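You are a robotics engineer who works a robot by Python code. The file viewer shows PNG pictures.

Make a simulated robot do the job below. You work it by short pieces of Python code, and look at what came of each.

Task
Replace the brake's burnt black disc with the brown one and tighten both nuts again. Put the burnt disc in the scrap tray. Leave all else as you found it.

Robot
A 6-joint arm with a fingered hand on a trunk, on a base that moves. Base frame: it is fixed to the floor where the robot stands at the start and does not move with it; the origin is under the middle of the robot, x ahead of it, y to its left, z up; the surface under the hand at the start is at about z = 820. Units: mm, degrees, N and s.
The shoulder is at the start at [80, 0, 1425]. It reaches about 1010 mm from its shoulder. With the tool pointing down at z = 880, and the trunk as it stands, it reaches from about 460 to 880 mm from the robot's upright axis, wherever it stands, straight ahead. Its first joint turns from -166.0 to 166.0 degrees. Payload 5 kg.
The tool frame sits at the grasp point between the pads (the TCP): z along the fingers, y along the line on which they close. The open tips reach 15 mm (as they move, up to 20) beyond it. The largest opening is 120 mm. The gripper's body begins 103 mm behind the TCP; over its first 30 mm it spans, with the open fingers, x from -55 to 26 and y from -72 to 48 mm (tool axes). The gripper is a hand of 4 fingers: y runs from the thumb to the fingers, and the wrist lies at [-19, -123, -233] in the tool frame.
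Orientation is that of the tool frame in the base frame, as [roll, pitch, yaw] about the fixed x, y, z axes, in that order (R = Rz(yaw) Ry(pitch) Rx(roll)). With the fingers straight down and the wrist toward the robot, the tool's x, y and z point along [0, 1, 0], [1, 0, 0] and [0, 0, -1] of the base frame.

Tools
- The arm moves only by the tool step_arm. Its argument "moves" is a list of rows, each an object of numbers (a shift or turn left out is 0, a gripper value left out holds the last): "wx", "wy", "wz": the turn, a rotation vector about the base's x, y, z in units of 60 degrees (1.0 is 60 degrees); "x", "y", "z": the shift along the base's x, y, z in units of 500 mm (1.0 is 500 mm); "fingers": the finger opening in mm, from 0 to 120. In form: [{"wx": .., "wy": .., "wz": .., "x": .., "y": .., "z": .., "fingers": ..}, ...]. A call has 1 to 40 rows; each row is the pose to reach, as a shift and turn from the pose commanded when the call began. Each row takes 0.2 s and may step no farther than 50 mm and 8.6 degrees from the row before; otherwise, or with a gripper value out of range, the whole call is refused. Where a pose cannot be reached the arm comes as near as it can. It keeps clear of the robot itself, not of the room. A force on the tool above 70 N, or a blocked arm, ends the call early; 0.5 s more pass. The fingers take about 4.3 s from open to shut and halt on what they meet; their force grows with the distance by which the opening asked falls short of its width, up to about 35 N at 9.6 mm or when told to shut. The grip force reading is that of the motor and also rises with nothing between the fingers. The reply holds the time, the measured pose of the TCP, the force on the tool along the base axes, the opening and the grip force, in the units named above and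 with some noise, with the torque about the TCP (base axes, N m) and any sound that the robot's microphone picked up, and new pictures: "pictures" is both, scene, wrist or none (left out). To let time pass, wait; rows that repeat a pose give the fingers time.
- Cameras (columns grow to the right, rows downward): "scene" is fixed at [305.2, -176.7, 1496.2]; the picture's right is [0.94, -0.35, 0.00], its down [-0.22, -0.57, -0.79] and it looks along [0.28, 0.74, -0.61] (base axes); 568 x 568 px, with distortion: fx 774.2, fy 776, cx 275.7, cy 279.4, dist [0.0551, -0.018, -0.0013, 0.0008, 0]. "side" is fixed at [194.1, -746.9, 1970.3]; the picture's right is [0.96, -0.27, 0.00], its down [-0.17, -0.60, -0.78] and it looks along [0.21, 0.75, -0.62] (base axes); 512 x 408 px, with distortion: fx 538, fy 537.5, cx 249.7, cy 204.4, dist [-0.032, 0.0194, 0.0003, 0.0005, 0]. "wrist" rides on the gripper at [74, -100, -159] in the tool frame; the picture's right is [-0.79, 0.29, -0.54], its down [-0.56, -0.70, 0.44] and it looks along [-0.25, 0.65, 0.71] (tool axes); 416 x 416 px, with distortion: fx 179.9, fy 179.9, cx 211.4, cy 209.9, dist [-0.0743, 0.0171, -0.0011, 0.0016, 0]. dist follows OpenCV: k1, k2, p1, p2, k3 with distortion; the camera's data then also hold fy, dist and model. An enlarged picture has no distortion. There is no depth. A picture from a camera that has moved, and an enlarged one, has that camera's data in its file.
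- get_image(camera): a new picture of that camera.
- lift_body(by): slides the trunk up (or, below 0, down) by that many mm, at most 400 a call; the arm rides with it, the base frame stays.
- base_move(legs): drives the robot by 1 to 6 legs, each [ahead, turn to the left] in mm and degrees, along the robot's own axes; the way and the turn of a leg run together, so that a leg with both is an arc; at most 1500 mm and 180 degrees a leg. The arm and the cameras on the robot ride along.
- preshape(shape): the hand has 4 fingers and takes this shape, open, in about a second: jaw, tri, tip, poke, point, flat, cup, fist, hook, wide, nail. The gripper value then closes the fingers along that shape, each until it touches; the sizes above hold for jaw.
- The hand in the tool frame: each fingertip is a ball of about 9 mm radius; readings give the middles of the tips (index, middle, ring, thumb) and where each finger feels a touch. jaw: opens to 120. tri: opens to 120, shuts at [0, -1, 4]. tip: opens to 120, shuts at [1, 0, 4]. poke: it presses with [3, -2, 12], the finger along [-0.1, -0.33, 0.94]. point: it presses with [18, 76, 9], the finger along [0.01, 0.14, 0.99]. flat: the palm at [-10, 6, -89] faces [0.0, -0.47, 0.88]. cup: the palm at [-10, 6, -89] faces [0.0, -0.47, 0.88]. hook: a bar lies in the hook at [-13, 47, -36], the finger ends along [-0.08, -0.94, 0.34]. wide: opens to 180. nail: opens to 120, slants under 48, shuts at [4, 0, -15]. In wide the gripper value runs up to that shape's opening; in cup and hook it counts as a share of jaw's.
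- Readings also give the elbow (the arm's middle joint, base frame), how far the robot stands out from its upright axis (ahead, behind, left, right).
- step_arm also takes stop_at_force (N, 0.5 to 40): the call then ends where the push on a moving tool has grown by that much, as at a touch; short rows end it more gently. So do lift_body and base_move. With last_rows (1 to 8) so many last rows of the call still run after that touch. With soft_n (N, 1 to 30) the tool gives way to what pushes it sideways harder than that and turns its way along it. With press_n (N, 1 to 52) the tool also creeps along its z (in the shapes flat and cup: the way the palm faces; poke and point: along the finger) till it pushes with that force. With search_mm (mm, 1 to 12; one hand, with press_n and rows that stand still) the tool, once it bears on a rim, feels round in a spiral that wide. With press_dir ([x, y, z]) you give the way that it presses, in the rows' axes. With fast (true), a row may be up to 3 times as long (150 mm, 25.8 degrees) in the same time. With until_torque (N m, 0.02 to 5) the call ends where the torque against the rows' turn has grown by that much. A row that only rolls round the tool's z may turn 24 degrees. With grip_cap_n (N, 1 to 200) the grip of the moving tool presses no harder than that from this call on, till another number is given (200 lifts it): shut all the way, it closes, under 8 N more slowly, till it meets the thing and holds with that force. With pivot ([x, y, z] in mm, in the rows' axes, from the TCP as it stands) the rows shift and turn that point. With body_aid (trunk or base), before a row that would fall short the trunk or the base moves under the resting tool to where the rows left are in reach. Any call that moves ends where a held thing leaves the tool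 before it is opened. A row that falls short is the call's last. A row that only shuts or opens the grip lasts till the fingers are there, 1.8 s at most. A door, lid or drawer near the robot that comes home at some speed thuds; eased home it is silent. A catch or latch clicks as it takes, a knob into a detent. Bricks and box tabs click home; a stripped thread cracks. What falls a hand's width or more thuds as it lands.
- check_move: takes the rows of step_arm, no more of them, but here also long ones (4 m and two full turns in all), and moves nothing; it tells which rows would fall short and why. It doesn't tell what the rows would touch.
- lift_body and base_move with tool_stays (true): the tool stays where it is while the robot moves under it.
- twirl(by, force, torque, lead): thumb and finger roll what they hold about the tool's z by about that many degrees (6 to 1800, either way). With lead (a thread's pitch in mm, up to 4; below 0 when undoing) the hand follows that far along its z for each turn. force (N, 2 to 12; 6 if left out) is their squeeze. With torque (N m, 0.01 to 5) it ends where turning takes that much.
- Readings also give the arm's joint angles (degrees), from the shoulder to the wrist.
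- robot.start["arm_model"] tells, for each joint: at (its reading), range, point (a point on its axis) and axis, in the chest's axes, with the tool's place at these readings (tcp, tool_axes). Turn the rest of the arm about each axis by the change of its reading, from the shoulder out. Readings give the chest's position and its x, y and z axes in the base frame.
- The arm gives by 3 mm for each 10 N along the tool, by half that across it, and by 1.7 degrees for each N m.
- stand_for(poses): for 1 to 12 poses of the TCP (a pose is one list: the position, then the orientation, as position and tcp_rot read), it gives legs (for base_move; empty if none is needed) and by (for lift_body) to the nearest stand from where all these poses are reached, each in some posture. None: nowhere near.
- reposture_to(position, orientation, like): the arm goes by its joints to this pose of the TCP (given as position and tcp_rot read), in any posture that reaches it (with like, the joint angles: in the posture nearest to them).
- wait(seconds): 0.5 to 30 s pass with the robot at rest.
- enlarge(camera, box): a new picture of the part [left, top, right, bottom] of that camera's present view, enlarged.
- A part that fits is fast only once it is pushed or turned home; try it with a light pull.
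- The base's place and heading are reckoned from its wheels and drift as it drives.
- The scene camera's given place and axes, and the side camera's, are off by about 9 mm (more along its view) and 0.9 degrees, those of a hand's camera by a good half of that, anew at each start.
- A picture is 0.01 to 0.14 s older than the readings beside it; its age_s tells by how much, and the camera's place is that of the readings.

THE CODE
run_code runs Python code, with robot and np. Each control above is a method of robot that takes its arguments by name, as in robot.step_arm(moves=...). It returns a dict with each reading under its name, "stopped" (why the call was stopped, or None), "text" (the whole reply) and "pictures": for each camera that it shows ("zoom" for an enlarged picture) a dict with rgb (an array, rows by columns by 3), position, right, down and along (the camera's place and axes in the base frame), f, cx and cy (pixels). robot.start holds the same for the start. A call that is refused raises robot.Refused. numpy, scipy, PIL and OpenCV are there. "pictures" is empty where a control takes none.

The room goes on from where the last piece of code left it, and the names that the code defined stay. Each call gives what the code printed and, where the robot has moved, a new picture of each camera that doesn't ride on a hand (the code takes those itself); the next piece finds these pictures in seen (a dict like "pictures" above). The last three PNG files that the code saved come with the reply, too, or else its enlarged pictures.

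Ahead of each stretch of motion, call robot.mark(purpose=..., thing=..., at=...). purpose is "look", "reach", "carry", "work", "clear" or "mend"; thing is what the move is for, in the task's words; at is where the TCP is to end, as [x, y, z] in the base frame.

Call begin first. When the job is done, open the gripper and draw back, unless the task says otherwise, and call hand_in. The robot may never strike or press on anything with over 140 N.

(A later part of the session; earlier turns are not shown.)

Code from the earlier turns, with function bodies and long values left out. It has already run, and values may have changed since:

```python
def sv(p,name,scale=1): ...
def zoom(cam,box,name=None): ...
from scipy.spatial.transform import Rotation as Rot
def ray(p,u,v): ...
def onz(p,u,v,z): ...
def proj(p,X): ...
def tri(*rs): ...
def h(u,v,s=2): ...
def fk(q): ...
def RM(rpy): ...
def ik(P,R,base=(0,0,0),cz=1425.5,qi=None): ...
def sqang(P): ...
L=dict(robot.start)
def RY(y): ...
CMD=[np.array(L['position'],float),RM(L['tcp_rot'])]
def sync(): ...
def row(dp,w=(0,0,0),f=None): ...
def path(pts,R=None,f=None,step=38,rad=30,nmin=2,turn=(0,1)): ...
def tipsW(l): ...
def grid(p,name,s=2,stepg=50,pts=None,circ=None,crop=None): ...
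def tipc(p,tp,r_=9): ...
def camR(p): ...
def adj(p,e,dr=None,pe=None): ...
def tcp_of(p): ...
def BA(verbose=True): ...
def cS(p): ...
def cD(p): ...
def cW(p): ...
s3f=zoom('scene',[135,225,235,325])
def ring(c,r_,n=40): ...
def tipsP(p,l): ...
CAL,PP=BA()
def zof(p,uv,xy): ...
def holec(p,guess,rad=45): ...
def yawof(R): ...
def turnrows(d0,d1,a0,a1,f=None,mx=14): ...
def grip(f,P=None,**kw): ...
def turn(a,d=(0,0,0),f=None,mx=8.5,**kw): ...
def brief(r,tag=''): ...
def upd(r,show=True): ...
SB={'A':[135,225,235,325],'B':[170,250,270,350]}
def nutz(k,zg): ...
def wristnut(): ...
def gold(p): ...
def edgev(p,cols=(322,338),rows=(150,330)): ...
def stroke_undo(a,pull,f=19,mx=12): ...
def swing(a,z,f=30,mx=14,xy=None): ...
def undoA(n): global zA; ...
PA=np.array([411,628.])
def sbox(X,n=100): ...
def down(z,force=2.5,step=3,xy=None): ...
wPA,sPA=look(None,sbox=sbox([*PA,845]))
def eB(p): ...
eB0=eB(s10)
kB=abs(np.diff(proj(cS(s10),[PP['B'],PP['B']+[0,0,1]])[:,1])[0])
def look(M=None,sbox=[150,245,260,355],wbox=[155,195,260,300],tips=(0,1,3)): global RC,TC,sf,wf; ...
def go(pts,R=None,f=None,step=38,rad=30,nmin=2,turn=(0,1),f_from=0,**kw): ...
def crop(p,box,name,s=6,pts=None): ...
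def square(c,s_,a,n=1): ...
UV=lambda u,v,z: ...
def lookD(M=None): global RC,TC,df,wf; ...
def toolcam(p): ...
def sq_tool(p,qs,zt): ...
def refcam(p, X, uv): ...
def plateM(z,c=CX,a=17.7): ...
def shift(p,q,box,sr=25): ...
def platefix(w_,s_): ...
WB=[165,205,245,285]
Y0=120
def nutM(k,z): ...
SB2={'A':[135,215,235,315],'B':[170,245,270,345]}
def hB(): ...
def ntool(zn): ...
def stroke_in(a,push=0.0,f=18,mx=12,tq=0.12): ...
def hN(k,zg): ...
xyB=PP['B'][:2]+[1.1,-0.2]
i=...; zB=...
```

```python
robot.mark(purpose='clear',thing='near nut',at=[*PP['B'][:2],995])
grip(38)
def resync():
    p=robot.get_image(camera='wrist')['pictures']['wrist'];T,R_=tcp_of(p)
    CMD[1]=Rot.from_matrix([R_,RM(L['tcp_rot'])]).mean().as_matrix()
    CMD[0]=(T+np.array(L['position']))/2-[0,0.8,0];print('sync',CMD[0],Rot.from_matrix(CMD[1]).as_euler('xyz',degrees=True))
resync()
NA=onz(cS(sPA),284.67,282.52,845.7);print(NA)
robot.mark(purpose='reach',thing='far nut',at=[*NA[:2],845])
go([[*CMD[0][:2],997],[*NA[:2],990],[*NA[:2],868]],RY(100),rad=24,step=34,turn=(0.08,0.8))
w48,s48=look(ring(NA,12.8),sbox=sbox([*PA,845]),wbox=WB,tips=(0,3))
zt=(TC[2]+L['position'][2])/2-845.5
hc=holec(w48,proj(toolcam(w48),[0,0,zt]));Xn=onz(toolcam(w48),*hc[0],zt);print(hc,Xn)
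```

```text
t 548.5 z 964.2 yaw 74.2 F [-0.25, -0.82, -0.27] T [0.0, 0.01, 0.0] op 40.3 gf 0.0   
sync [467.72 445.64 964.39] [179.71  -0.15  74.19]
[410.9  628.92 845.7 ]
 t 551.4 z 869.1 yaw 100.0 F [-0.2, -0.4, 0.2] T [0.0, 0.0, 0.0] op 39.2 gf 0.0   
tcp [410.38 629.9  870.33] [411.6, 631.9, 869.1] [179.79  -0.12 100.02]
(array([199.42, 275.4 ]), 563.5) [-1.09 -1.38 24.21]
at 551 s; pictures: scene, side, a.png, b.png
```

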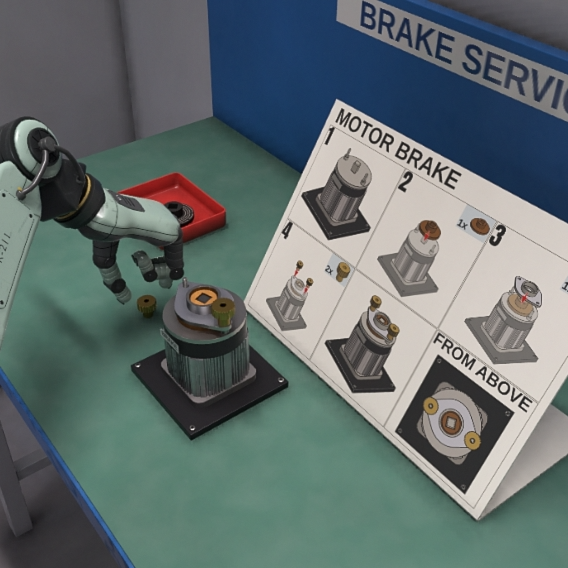

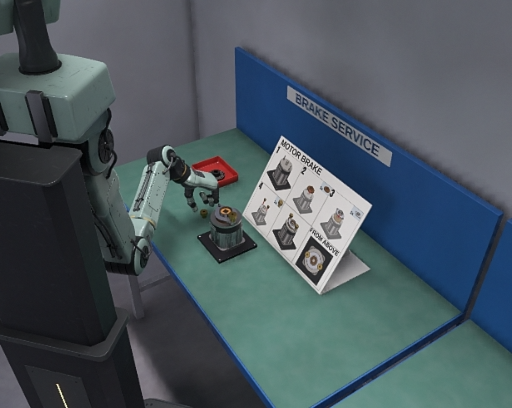

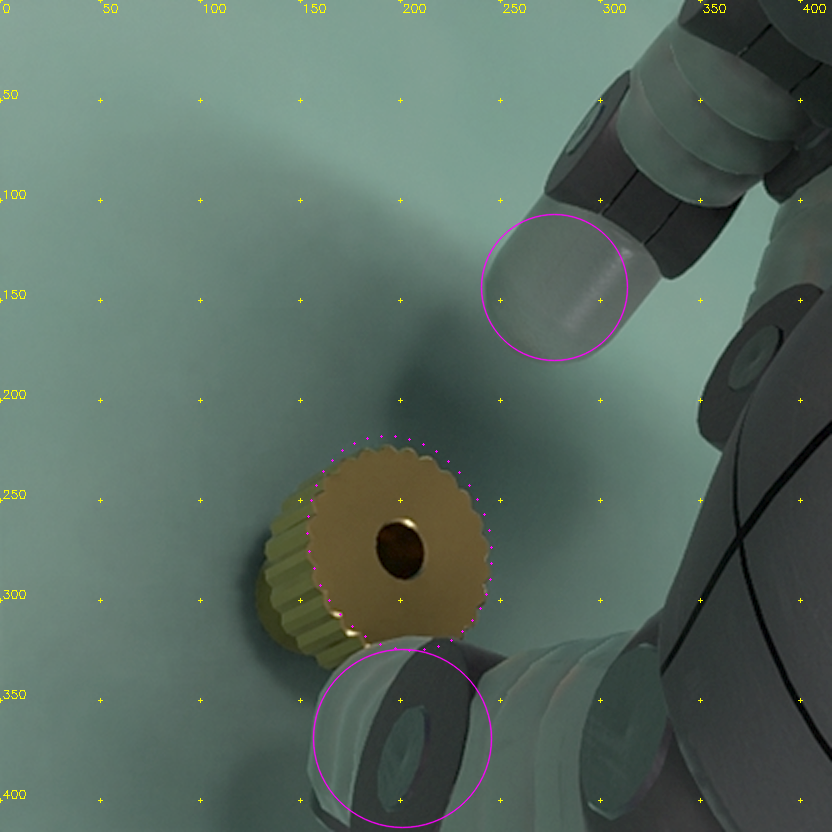

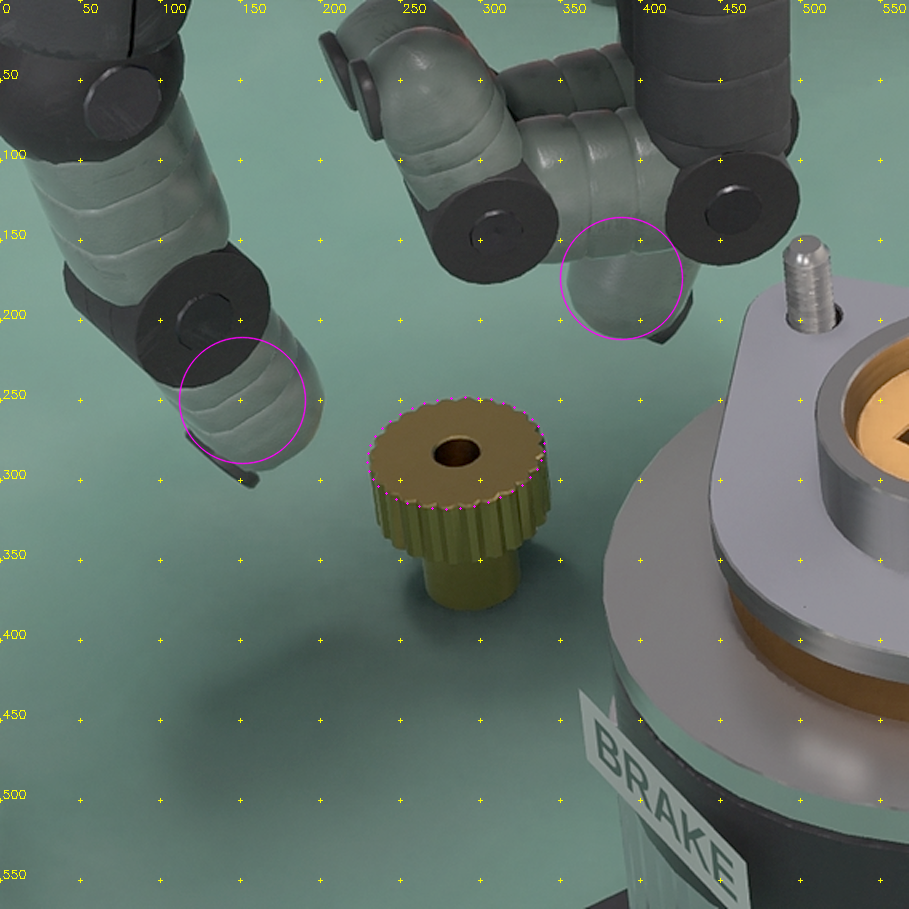

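```python
G6=CMD[0]+CMD[1]@np.array([-1.6,-0.7,25.0])
go([G6+[0,0,14],G6],step=9,rad=5)
p=zoom('wrist',WB);hc=holec(p,(253,241));print(hc)
assert np.hypot(*(hc[0]-[253,240]))<8
grip(18)
p=zoom('wrist',WB);hc=holec(p,(253,241));off=onz(toolcam(p),*hc[0],-0.6);print(hc,off)
assert L['grip_force']>8 and np.hypot(*off[:2])<3
resync()
GA=PP['A'][:2]-(RY(Y0)@[off[0],off[1],0])[:2]
robot.mark(purpose='carry',thing='far nut',at=[*GA,970])
go([[*CMD[0][:2],1000],[*GA,1000],[*GA,981]],RY(Y0),rad=45,step=32,turn=(0.1,0.85))
w49,s49=look(nutM('A',981.6),sbox=SB2['A'],wbox=WB,tips=(0,3))
crop(w49,[120,180,310,330],'c.png',s=5,pts=proj(cW(w49),nutM('A',981.6)))
```

```text
t 552.7 z 844.5 yaw 100.0 F [-0.4, 0.4, 0.1] T [-0.01, 0.02, 0.0] op 39.2 gf 0.1   
(array([252.73, 239.58]), 591.5)
 t 554.0 z 844.6 yaw 100.0 F [-0.22, -0.09, 0.06] T [-0.02, 0.01, -0.03] op 21.6 gf 16.2   [[0.9, 12.8, 3.9], None, None, [1.0, -11.6, 2.9]]
(array([253.66, 235.93]), 580.5) [ 0.63  0.41 -0.6 ]
sync [410.98 628.23 844.18] [179.83  -0.2  100.02]
 t 556.7 z 979.6 yaw 119.9 F [-0.1, 1.0, -0.9] T [0.01, -0.03, -0.01] op 21.3 gf 11.3   [[1.1, 13.0, 4.8], None, None, [1.1, -11.8, 3.0]]
tcp [444.24 524.29 978.55] [443.3, 524.4, 979.6] [-179.75    0.14  119.89]
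at 557 s; pictures: scene, side, a.png, b.png, c.png
```

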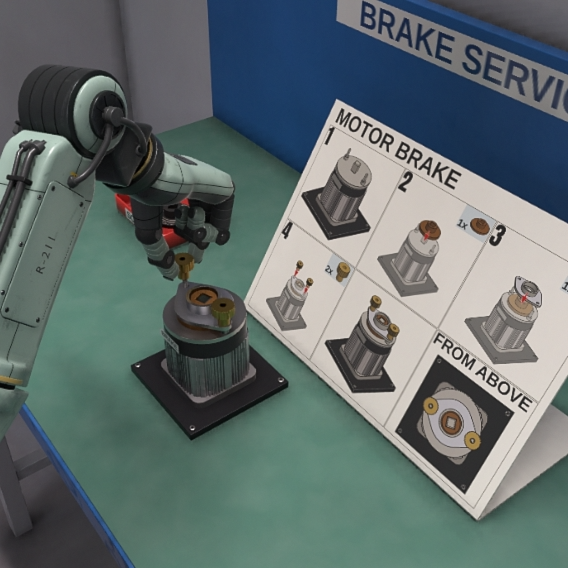

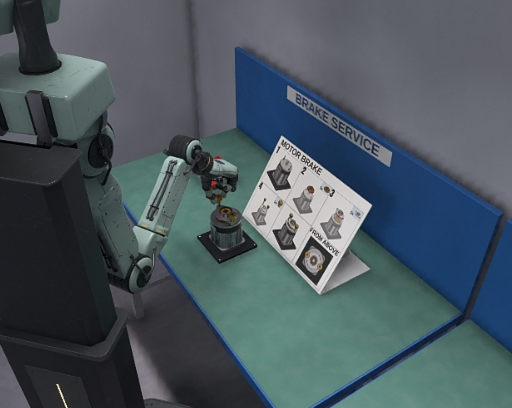

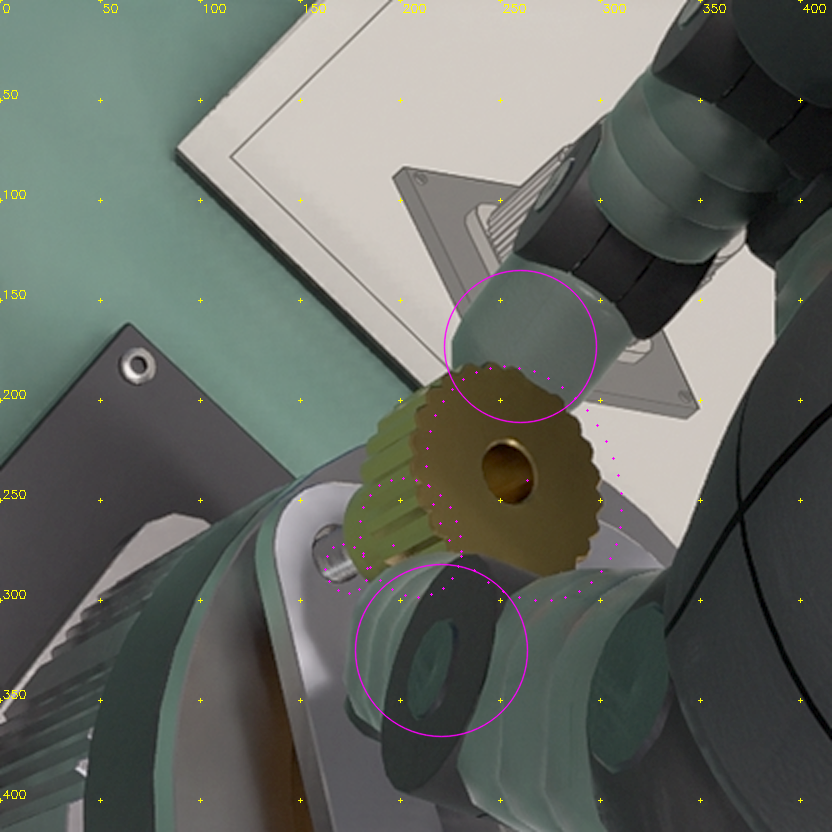

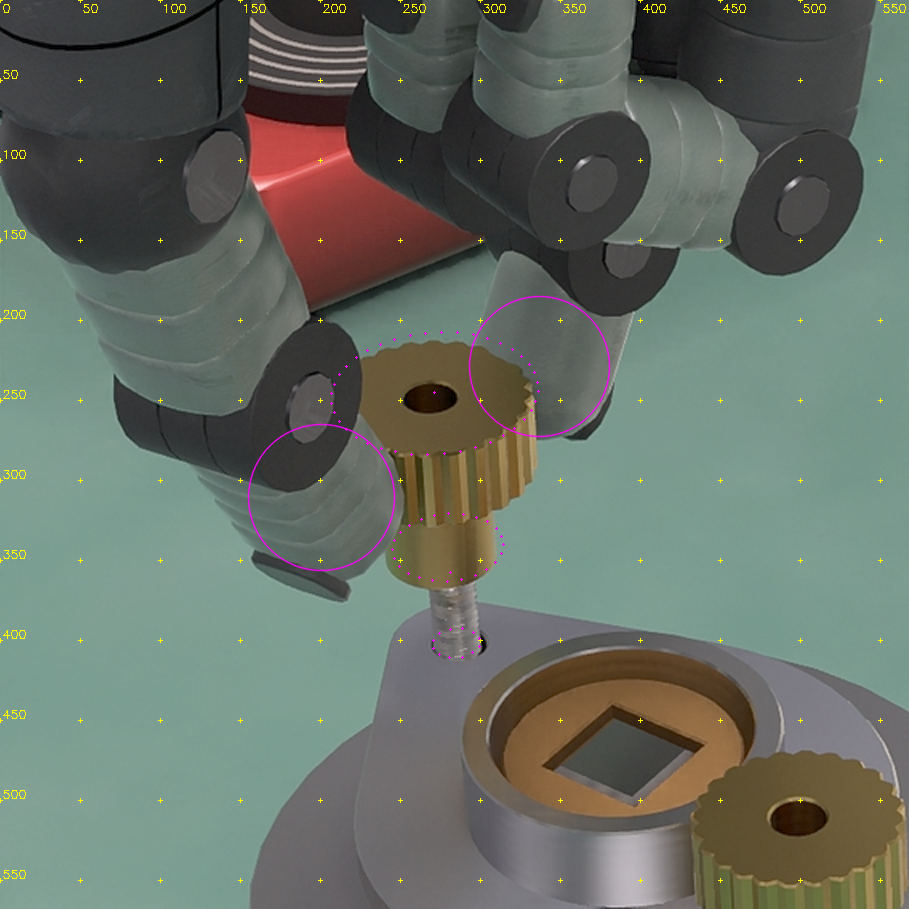

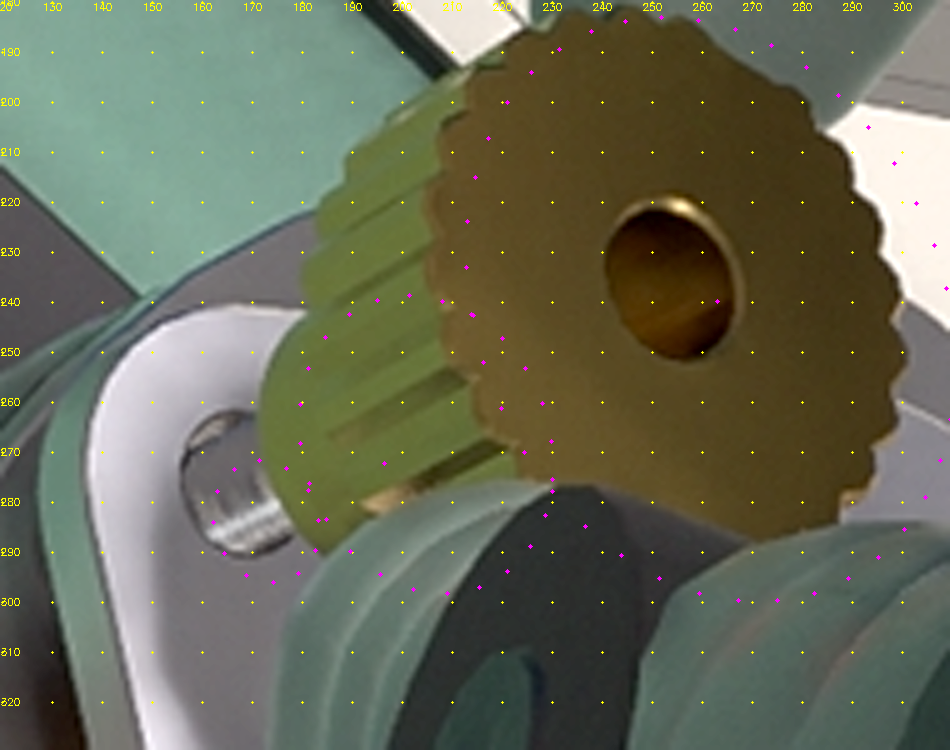

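```python
X=[*PP['A'][:2],941.8];print(proj(cW(w49),X),proj(cW(w49),PP['S4']))
cw=refcam(w49,X,(167,278.3))
hs=holec(s49,(269,248))
print(tri(ray(cw,254.3,235.5),ray(cS(s49),*hs[0]))[0]-[*PP['A'][:2],0])
Xb=[*PP['A'][:2],957.3]
eb=tri(ray(cw,*(proj(cW(w49),Xb)+[-8.3,-3])),ray(cS(s49),*(proj(cS(s49),Xb)+[-4,3.5])))[0]-[*PP['A'][:2],0];print(eb)
crop(w49,[120,180,310,330],'a.png',s=5,pts=proj(cw,nutM('A',980.7)))
crop(s49,[205,200,345,430],'b.png',s=4,pts=proj(cS(s49),nutM('A',980.7)))
```

```text
[172.81 283.78] [ 71.24 186.21]
[ -0.58  -0.16 981.1 ]
[ -0.84  -0.28 956.94]
at 557 s; pictures: a.png, b.png
```

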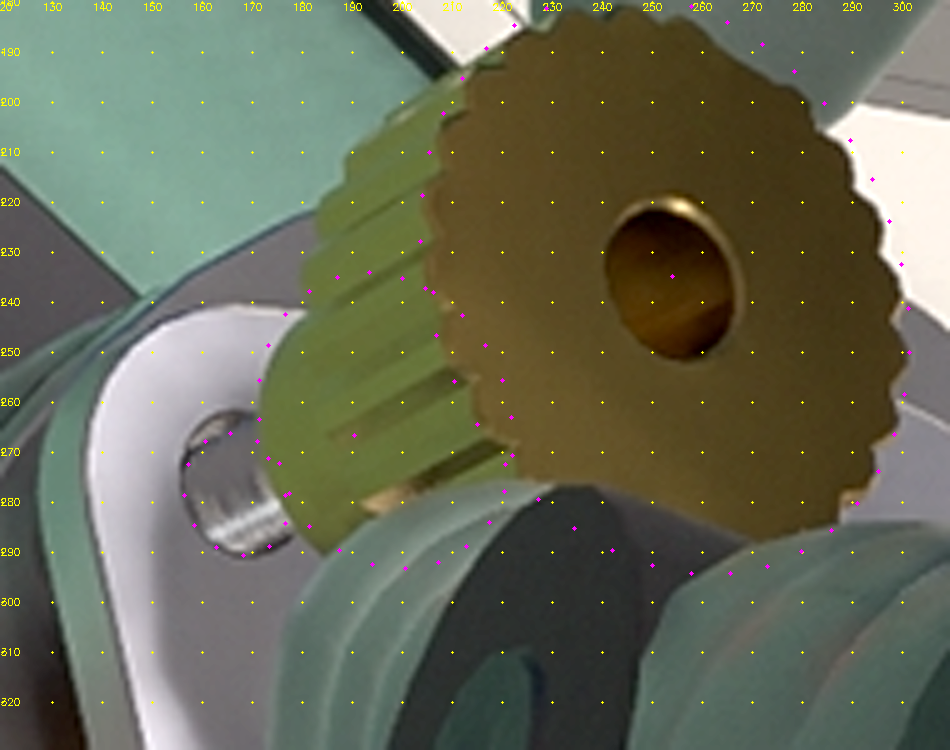

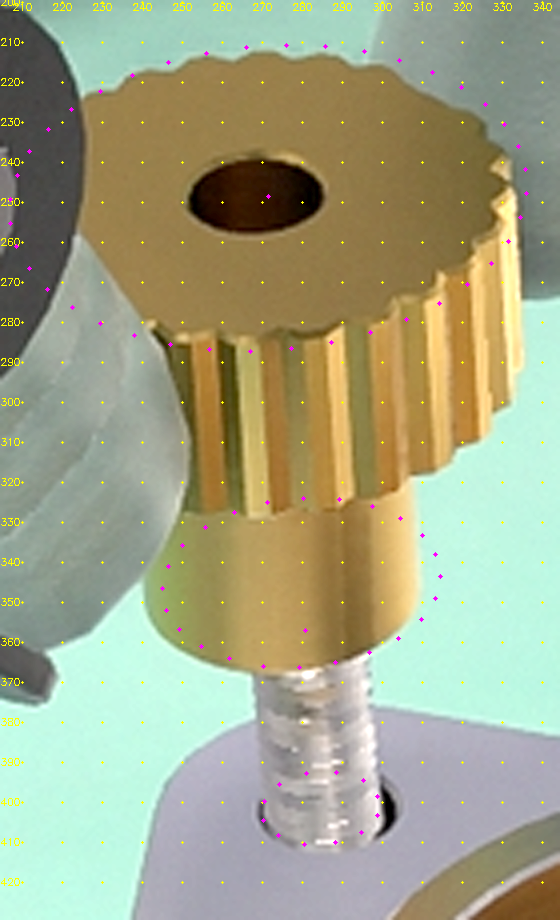

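```python
rows=[row([0.8,0.3,-1.2])]+[row([0.8,0.3,-z]) for z in np.arange(2.8,14.6,1.65)]
r=upd(robot.step_arm(moves=rows,stop_at_force=3))
CMD[0]=CMD[0]+[0.8,0.3,-14.35]
if r['stopped']: CMD[0][2]=r['position'][2]
w50,s50=look(nutM('A',970),sbox=SB['A'],wbox=WB,tips=(0,3));print(nutz('A',970)[0],holec(w50,(252,238)))
```

```text
t 559.1 z 969.4 yaw 119.9 F [0.6, 2.7, -0.8] T [0.02, -0.05, -0.01] op 21.3 gf 11.8 stopped in row 9: the force on the tool changed by as much as was asked; the commanded pose now lies on the row's line, as far along as the tool got  [[0.8, 12.8, 4.8], None, None, [1.1, -12.2, 3.1]]
{'stopped in row 9': "the force on the tool changed by as much as was asked; the commanded pose now lies on the row's line, as far along as the tool got"}
tcp [443.74 522.72 968.76] [443.9, 524.0, 969.4] [-179.73    0.18  119.97]
  nut A [444.01 523.45 970.03] 535.5
970.0300119925879 (array([252.18, 235.27]), 607.5)
at 559 s; pictures: scene, side, a.png, b.png
```

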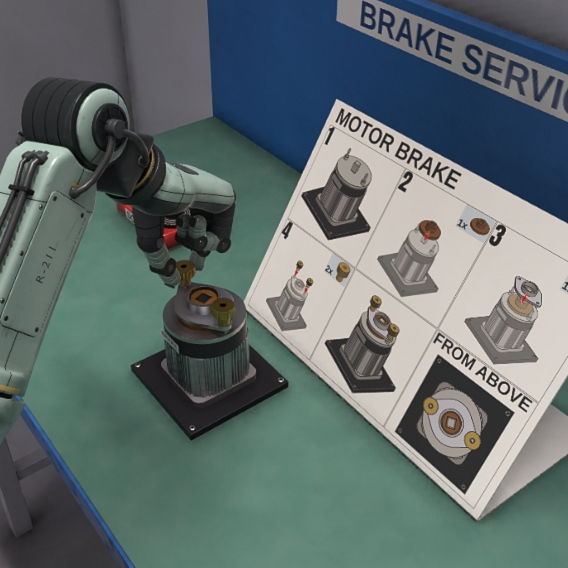

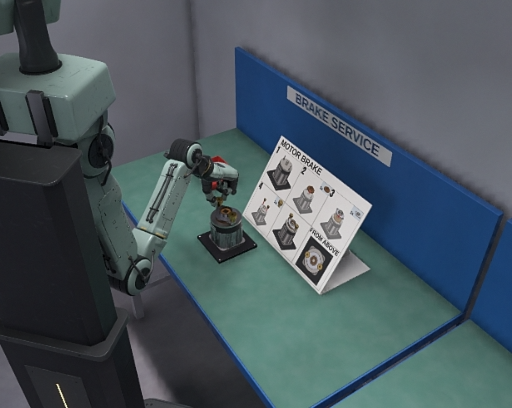

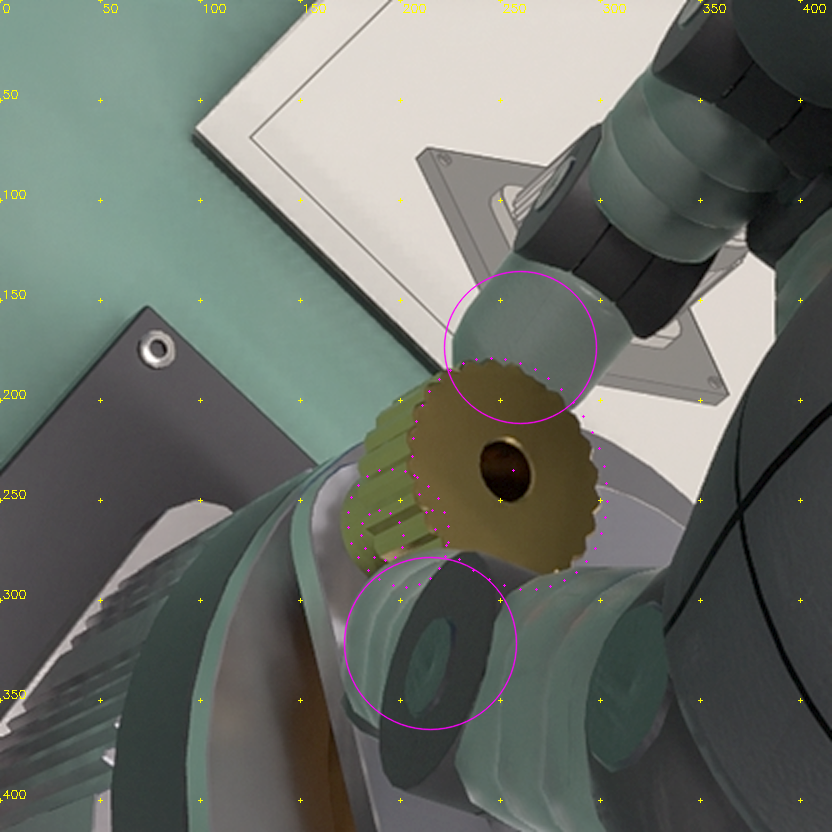

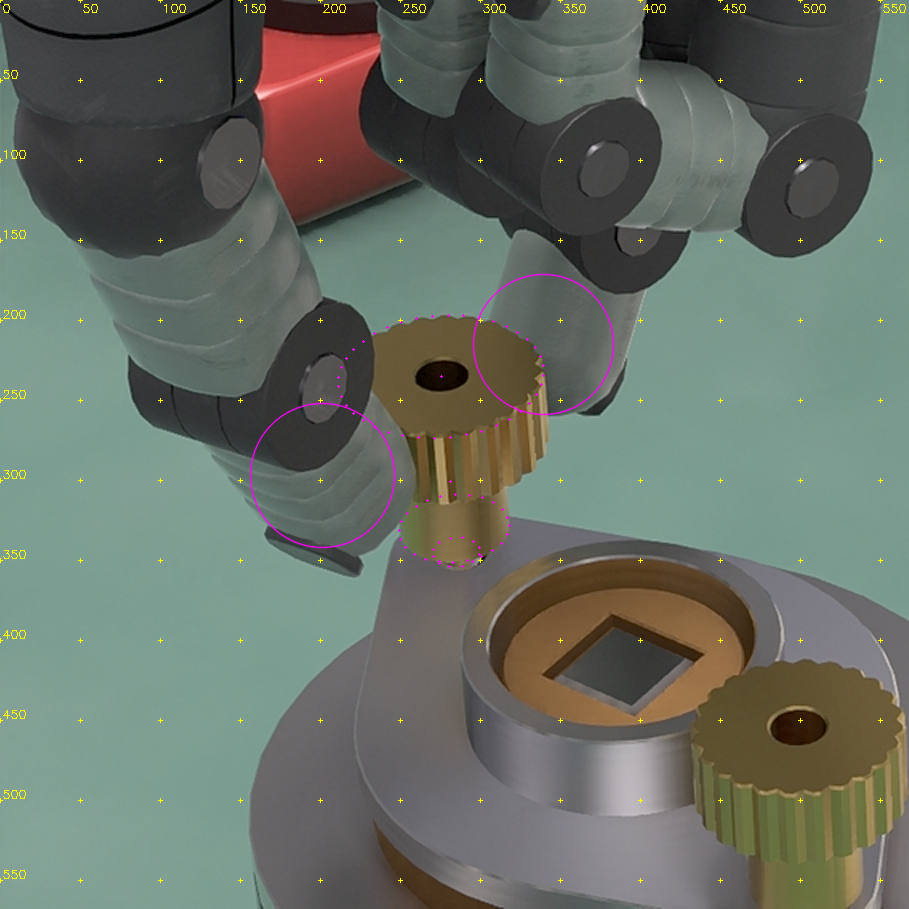

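```python
robot.mark(purpose='work',thing='far nut',at=[*PP['A'][:2],965])
o=np.array([0.9,0.3,0]);CMD[0]=np.array([*(PP['A'][:2]-(RY(120)@o)[:2]),969.2])
d=RY(120)@o-RY(70)@o;d[2]=-1.2;d[1]+=0.3
turn(-50,d,mx=9,until_torque=0.12);assert not L['stopped']
hN('A',970)
xyA=PP['A'][:2]+[0.6,0.2]
swing(88,969.0,f=33,xy=xyA);ntool(969.9)
assert not stroke_in(88,0.8)
zA,_=hN('A',969.7)
w51,s51=look(nutM('A',969.7),sbox=SB['A'],wbox=WB,tips=(0,3))
```

```text
t 561.0 z 967.3 yaw 69.7 F [0.9, -0.2, 1.2] T [0.0, -0.05, 0.02] op 22.3 gf 14.4   [[0.5, 12.2, 5.1], None, None, [1.3, -11.9, 2.5]]
  height: hole nan edge 969.64
 t 564.0 z 967.7 yaw 158.0 F [-0.4, -0.4, 0.6] T [0.03, 0.01, 0.05] op 32.8 gf 0.0   
  in tool [-0.81 -0.98 -0.9 ] 563.0
 t 567.0 z 967.1 yaw 69.8 F [-1.8, 0.3, -0.4] T [-0.01, -0.03, 0.01] op 22.5 gf 17.5   [[2.1, 11.3, 4.3], None, None, [0.9, -12.7, 3.3]]
  height: hole 969.71 edge 969.44
tcp [445.64 523.25 967.43] [445.2, 525.8, 967.1] [-179.9    -0.     69.68]
at 567 s; pictures: scene, side, a.png, b.png
```

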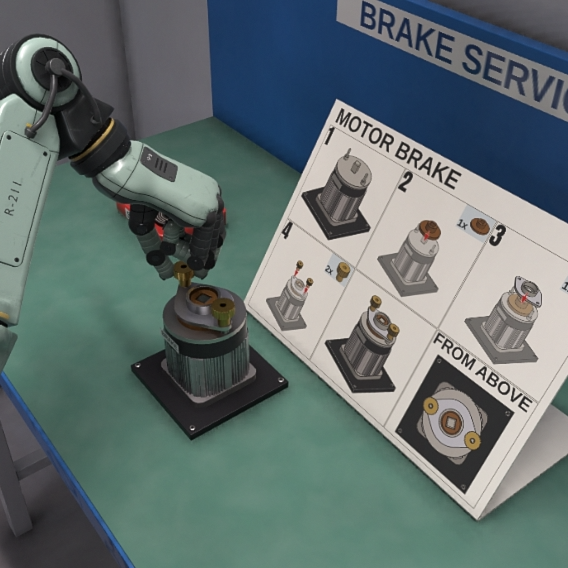

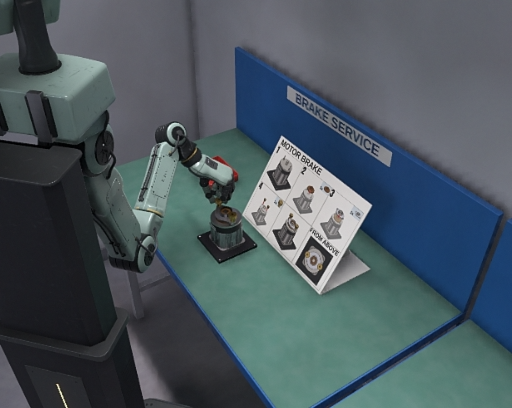

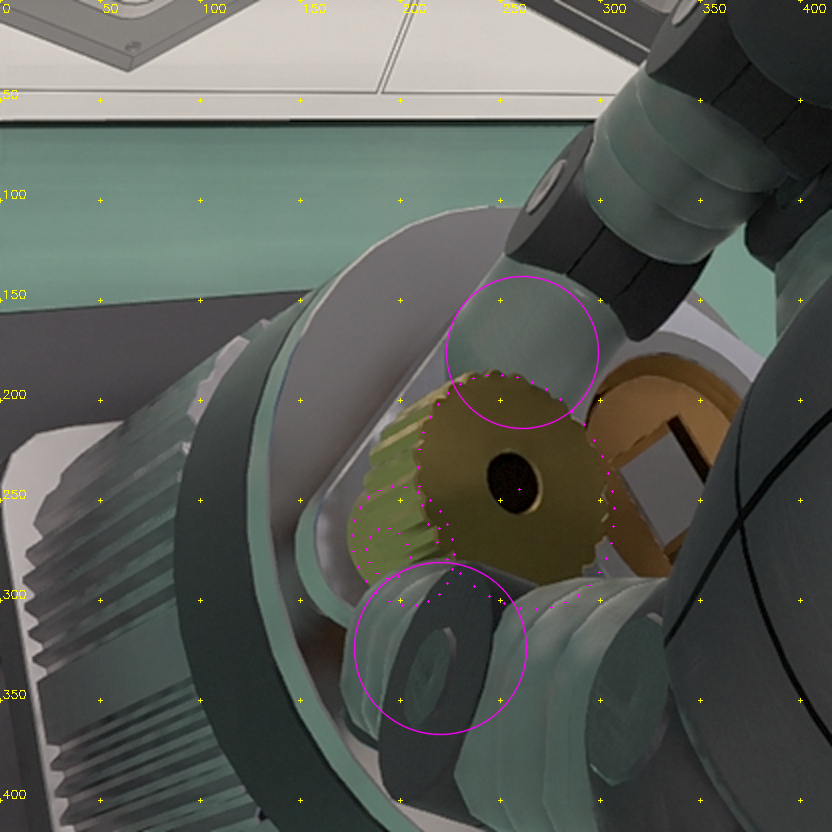

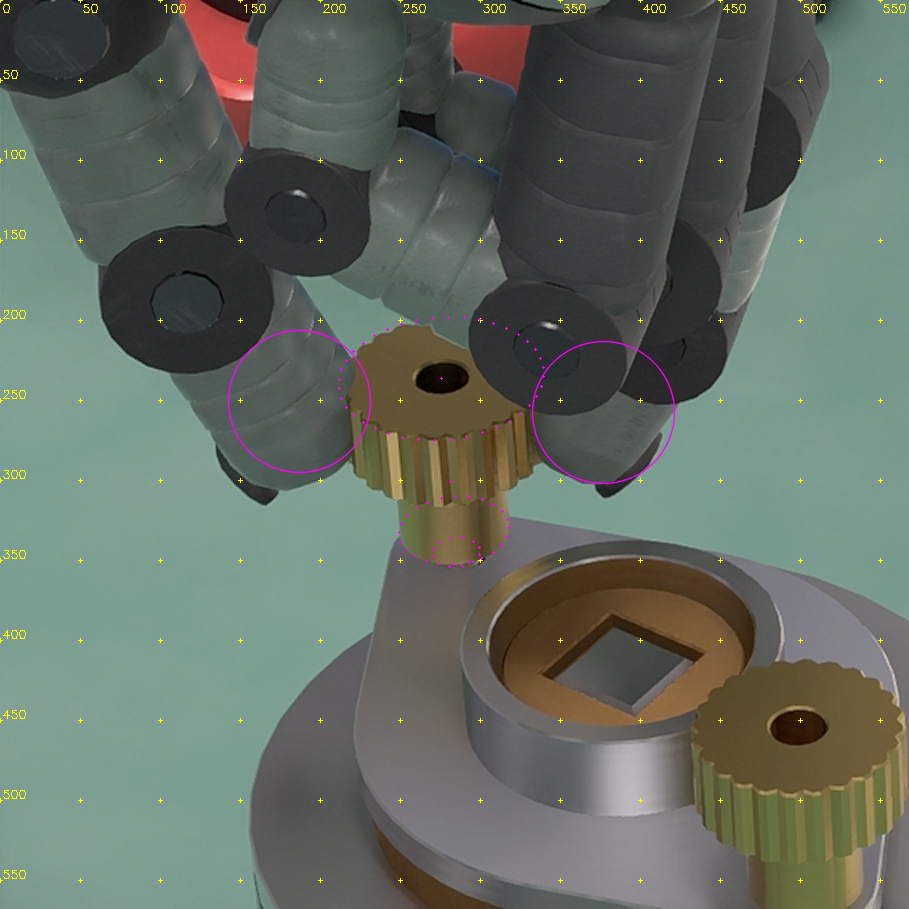

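```python
zA=969.70;xyA=PP['A'][:2]+[0.7,-0.1]
while zA>966.5:
    a=88 if zA>968.8 else 81
    swing(a,zA+0.3,f=33,xy=xyA)
    st_=stroke_in(a);zA-=a/360
    zh,ze=hN('A',zA)
    if st_ or abs(ze+0.25-zA)>0.5: print('break');break
w52,s52=look(nutM('A',966.15),sbox=SB['A'],wbox=WB,tips=(0,3));print(zA)
```

```text
t 570.1 z 969.3 yaw 158.0 F [0.4, -0.3, 0.2] T [0.03, 0.02, 0.01] op 33.8 gf 0.1   
 t 573.3 z 968.6 yaw 70.0 F [-1.7, -2.1, 0.9] T [-0.01, -0.04, 0.02] op 20.6 gf 12.4   [[0.9, 12.2, 4.5], None, None, [0.7, -12.6, 2.9]]
  height: hole 969.45 edge 969.29
 t 576.6 z 969.7 yaw 157.9 F [-0.6, 0.2, 0.8] T [0.02, -0.02, -0.01] op 32.0 gf 0.1   
 t 579.4 z 968.4 yaw 69.6 F [-1.6, -1.8, -0.8] T [0.0, 0.0, 0.0] op 21.1 gf 11.4   [[1.2, 12.2, 4.6], None, None, [1.6, -13.1, 3.4]]
  height: hole 969.2 edge 969.09
 t 582.4 z 968.6 yaw 157.8 F [0.1, 0.9, 0.1] T [0.06, -0.01, -0.02] op 33.8 gf 0.1   
 t 585.4 z 967.6 yaw 69.6 F [-0.6, -2.0, -0.1] T [-0.02, 0.0, 0.03] op 21.2 gf 10.9   [[0.3, 12.3, 4.5], None, None, [0.4, -12.3, 3.7]]
  height: hole 968.93 edge 968.86
 t 588.6 z 968.0 yaw 157.8 F [-0.2, 0.0, 0.0] T [-0.05, 0.01, 0.01] op 32.7 gf 0.1   
 t 591.7 z 967.1 yaw 70.0 F [-0.9, 0.4, -1.1] T [0.04, 0.0, 0.02] op 22.9 gf 18.8   [[1.7, 11.9, 3.5], None, None, [-0.9, -13.2, 3.8]]
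  height: hole 968.7 edge 968.65
 t 594.6 z 967.8 yaw 151.0 F [-0.1, -0.7, -0.2] T [0.01, 0.03, -0.03] op 32.5 gf 0.0   
 t 597.5 z 968.4 yaw 69.6 F [-3.3, -0.8, -0.4] T [-0.03, 0.04, -0.01] op 22.4 gf 16.6   [[0.8, 11.7, 3.4], None, None, [0.2, -12.1, 3.2]]
  height: hole 968.52 edge 968.37
 t 600.4 z 969.1 yaw 151.0 F [0.4, 0.3, 0.2] T [0.01, 0.04, 0.02] op 36.4 gf 0.1   
 t 603.5 z 969.0 yaw 69.5 F [-2.9, -1.3, 1.3] T [0.01, 0.03, 0.02] op 22.8 gf 16.6   [[2.1, 12.4, 3.8], None, None, [1.7, -13.7, 3.3]]
  height: hole 968.33 edge 968.28
 t 606.3 z 969.1 yaw 151.3 F [-0.9, 0.0, -1.0] T [-0.03, 0.05, 0.02] op 34.6 gf 0.0   
 t 609.3 z 968.1 yaw 69.8 F [-1.1, 0.0, 2.5] T [0.03, 0.04, 0.03] op 22.5 gf 16.2   [[2.0, 13.5, 4.3], None, None, [-0.6, -12.1, 2.8]]
  height: hole 968.09 edge 968.0
 t 612.1 z 967.9 yaw 151.1 F [-0.3, 0.2, -0.8] T [0.03, 0.04, 0.0] op 34.9 gf 0.1   
 t 615.3 z 967.8 yaw 69.6 F [-2.0, 2.8, 0.4] T [0.02, -0.01, 0.02] op 22.0 gf 14.6   [[0.6, 12.1, 4.5], None, None, [1.8, -11.6, 2.9]]
  height: hole 967.87 edge 967.71
 t 618.1 z 967.9 yaw 151.0 F [-0.3, -0.5, 0.0] T [-0.01, 0.02, 0.01] op 34.5 gf 0.0   
 t 620.9 z 968.0 yaw 69.7 F [-3.7, -0.6, -0.2] T [0.03, 0.02, 0.02] op 22.5 gf 17.2   [[-0.4, 12.2, 4.5], None, None, [1.8, -13.3, 2.7]]
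  height: hole 967.57 edge 967.54
 t 624.2 z 967.8 yaw 150.9 F [0.1, 0.3, -0.1] T [-0.01, 0.03, 0.0] op 35.1 gf 0.1   
 t 627.1 z 968.2 yaw 69.6 F [-3.2, -1.4, -0.3] T [0.0, 0.0, 0.02] op 21.3 gf 16.2   [[2.4, 12.3, 4.0], None, None, [-0.1, -13.2, 3.3]]
  height: hole 967.33 edge 967.4
 t 629.9 z 968.8 yaw 151.1 F [-0.5, -0.3, 0.1] T [0.02, 0.03, -0.01] op 35.6 gf 0.1   
 t 632.9 z 967.0 yaw 69.7 F [-3.4, 0.2, 0.1] T [-0.01, 0.0, -0.02] op 22.8 gf 17.1   [[1.6, 11.9, 3.7], None, None, [1.0, -12.5, 3.5]]
  height: hole 967.15 edge 967.12
 t 635.8 z 966.0 yaw 151.0 F [0.3, 0.0, 0.1] T [0.02, 0.0, 0.0] op 35.0 gf 0.0   
 t 638.6 z 966.8 yaw 69.7 F [-1.4, -1.7, 0.0] T [-0.04, -0.05, 0.0] op 22.3 gf 15.7   [[2.5, 11.8, 3.7], None, None, [-1.2, -13.5, 2.8]]
  height: hole 967.0 edge 966.98
 t 641.5 z 967.1 yaw 151.0 F [-0.2, -0.1, -0.5] T [-0.01, -0.01, 0.01] op 34.5 gf 0.1   
 t 644.8 z 966.2 yaw 69.8 F [-2.1, -2.3, -0.7] T [0.02, -0.05, 0.04] op 20.4 gf 10.5   [[0.8, 11.7, 5.1], None, None, [0.4, -13.1, 3.1]]
  height: hole 966.83 edge 966.74
 t 647.8 z 966.1 yaw 150.9 F [1.1, 0.6, -0.1] T [0.01, -0.02, 0.05] op 32.6 gf 0.0   
 t 650.5 z 967.2 yaw 69.9 F [-2.2, -1.6, -0.5] T [0.0, -0.02, 0.01] op 22.2 gf 16.7   [[1.0, 12.3, 3.8], None, None, [1.3, -12.9, 3.0]]
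  height: hole 966.59 edge 966.56
tcp [443.76 524.11 965.97] [445.4, 524.8, 967.2] [179.88   0.13  69.93]
966.4722222222222
at 651 s; pictures: scene, side, a.png, b.png
```

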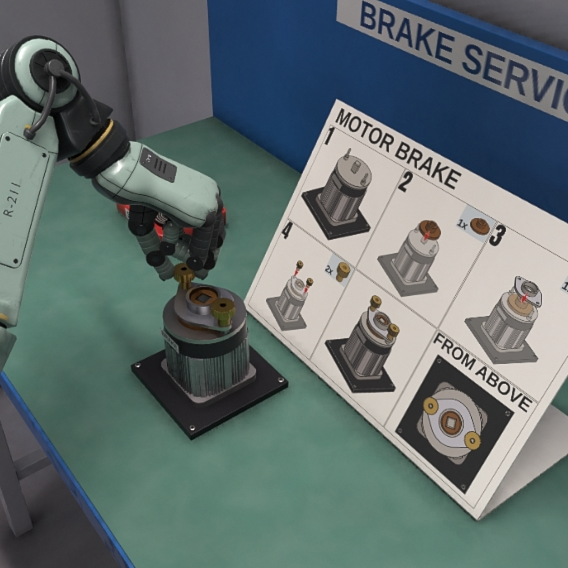

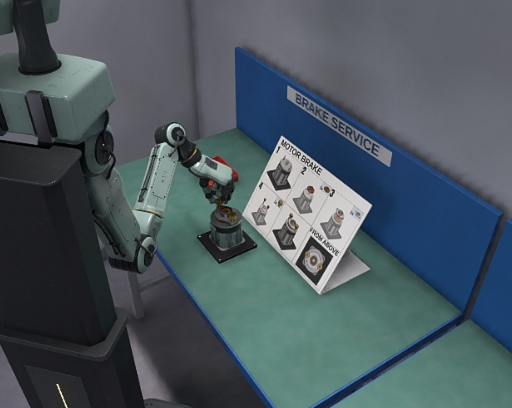

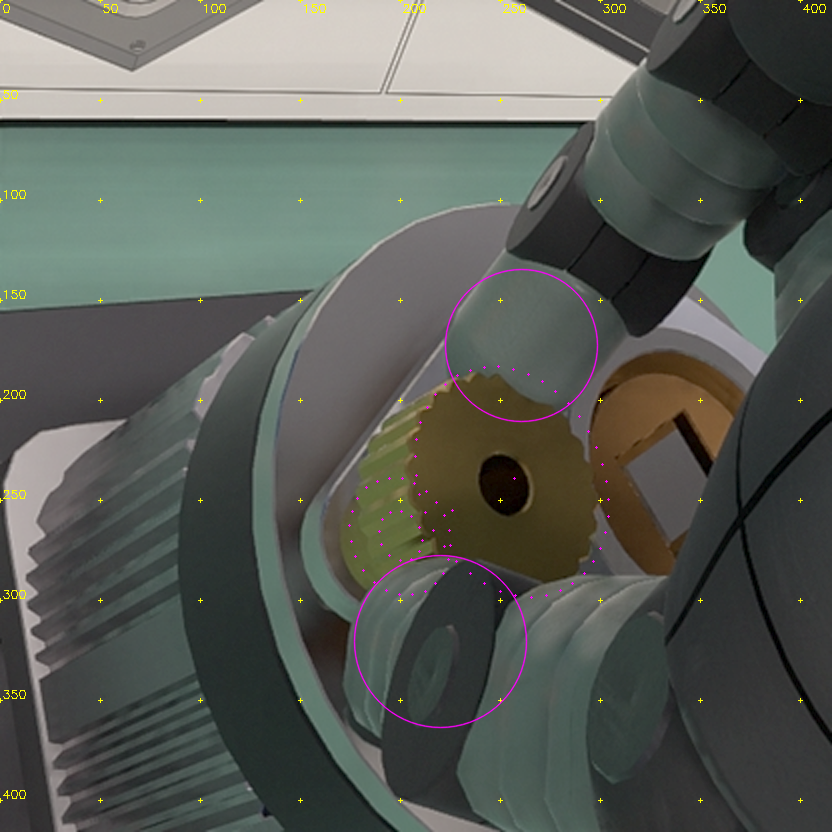

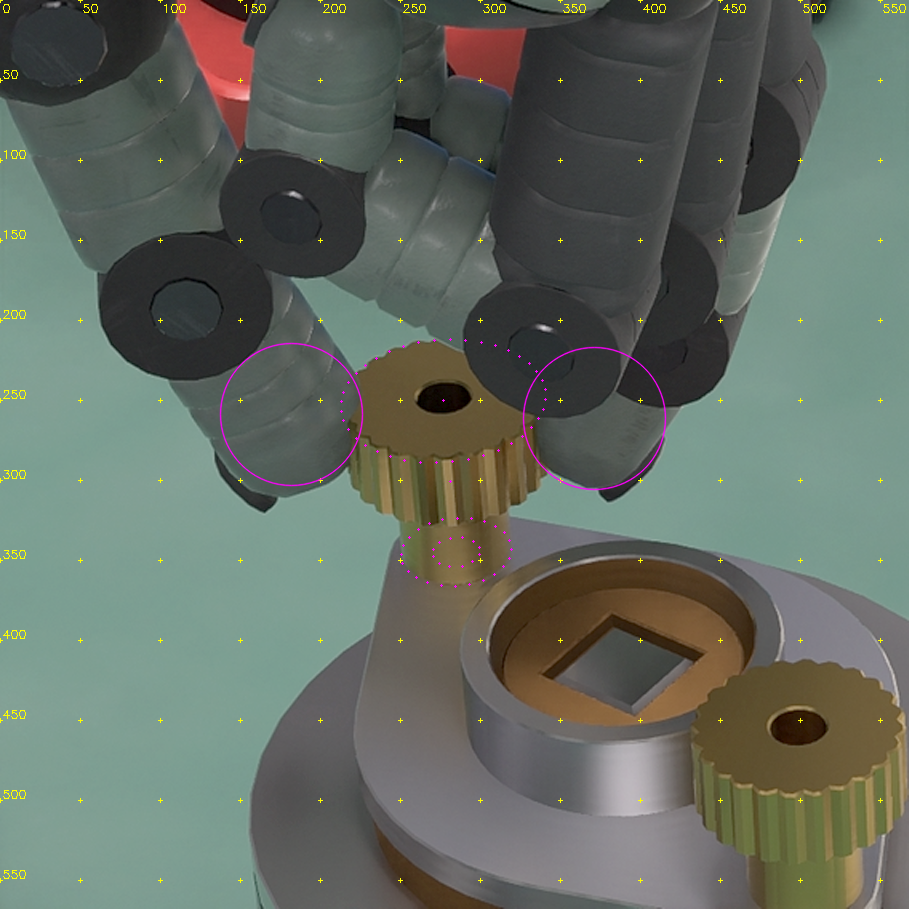

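```python
zA=966.58;xyA=PP['A'][:2]+[0.3,-0.3]
for i in range(4):
    a=81 if i<3 else 60
    swing(a,965.3,f=33,xy=xyA)
    st_=stroke_in(a,f=(17,16,14,14)[i],mx=(12,8,4.5,4)[i],tq=0.2);zA-=a/360
    zh,ze=hN('A',966.1)
    if st_: break
w53,s53=look(nutM('A',966.15),sbox=SB['A'],wbox=WB,tips=(0,3))
```

```text
t 653.4 z 964.7 yaw 151.2 F [0.9, -0.1, 0.0] T [0.0, -0.02, -0.01] op 34.6 gf 0.0   
 t 656.9 z 964.6 yaw 69.9 F [-0.1, 0.1, -1.1] T [0.0, 0.04, 0.01] op 20.9 gf 13.5   [[2.1, 11.1, 4.8], None, None, [0.2, -12.3, 3.5]]
  height: hole 966.39 edge 966.35
 t 660.0 z 965.1 yaw 150.8 F [-0.2, 0.6, 0.4] T [0.01, 0.0, 0.01] op 32.8 gf 0.1   
 t 663.7 z 965.2 yaw 70.0 F [-1.1, -1.3, 0.3] T [-0.02, -0.02, 0.04] op 18.6 gf 12.0   [[0.7, 10.7, 5.1], None, None, [0.9, -13.5, 2.4]]
  height: hole 966.12 edge 966.16
 t 667.2 z 965.0 yaw 150.6 F [-1.2, 0.0, 0.1] T [-0.01, -0.02, 0.03] op 33.9 gf 0.0   
 t 672.3 z 963.8 yaw 69.9 F [-3.7, -1.6, -0.5] T [0.02, 0.04, 0.11] op 20.2 gf 23.3   [[1.5, 11.9, 3.8], None, None, [-1.1, -13.8, 2.9]]
  height: hole 965.89 edge 966.02
 t 675.0 z 965.4 yaw 130.0 F [-0.9, -0.2, 0.4] T [0.01, 0.0, 0.0] op 35.4 gf 0.0   
 t 678.9 z 964.6 yaw 100.7 F [0.5, -0.8, 0.9] T [0.03, -0.01, 0.19] op 20.0 gf 21.5 stopped in row 10: the torque grew by the amount asked; the commanded pose is now the measured one  [[1.0, 12.3, 5.2], None, None, [-1.6, -12.8, 2.7]]
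{'stopped in row 10': 'the torque grew by the amount asked; the commanded pose is now the measured one'}
  height: hole 965.82 edge 976.89
tcp [444.63 524.29 965.86] [445.4, 524.8, 964.6] [-179.93   -0.1   100.63]
at 679 s; pictures: scene, side, a.png, b.png
```

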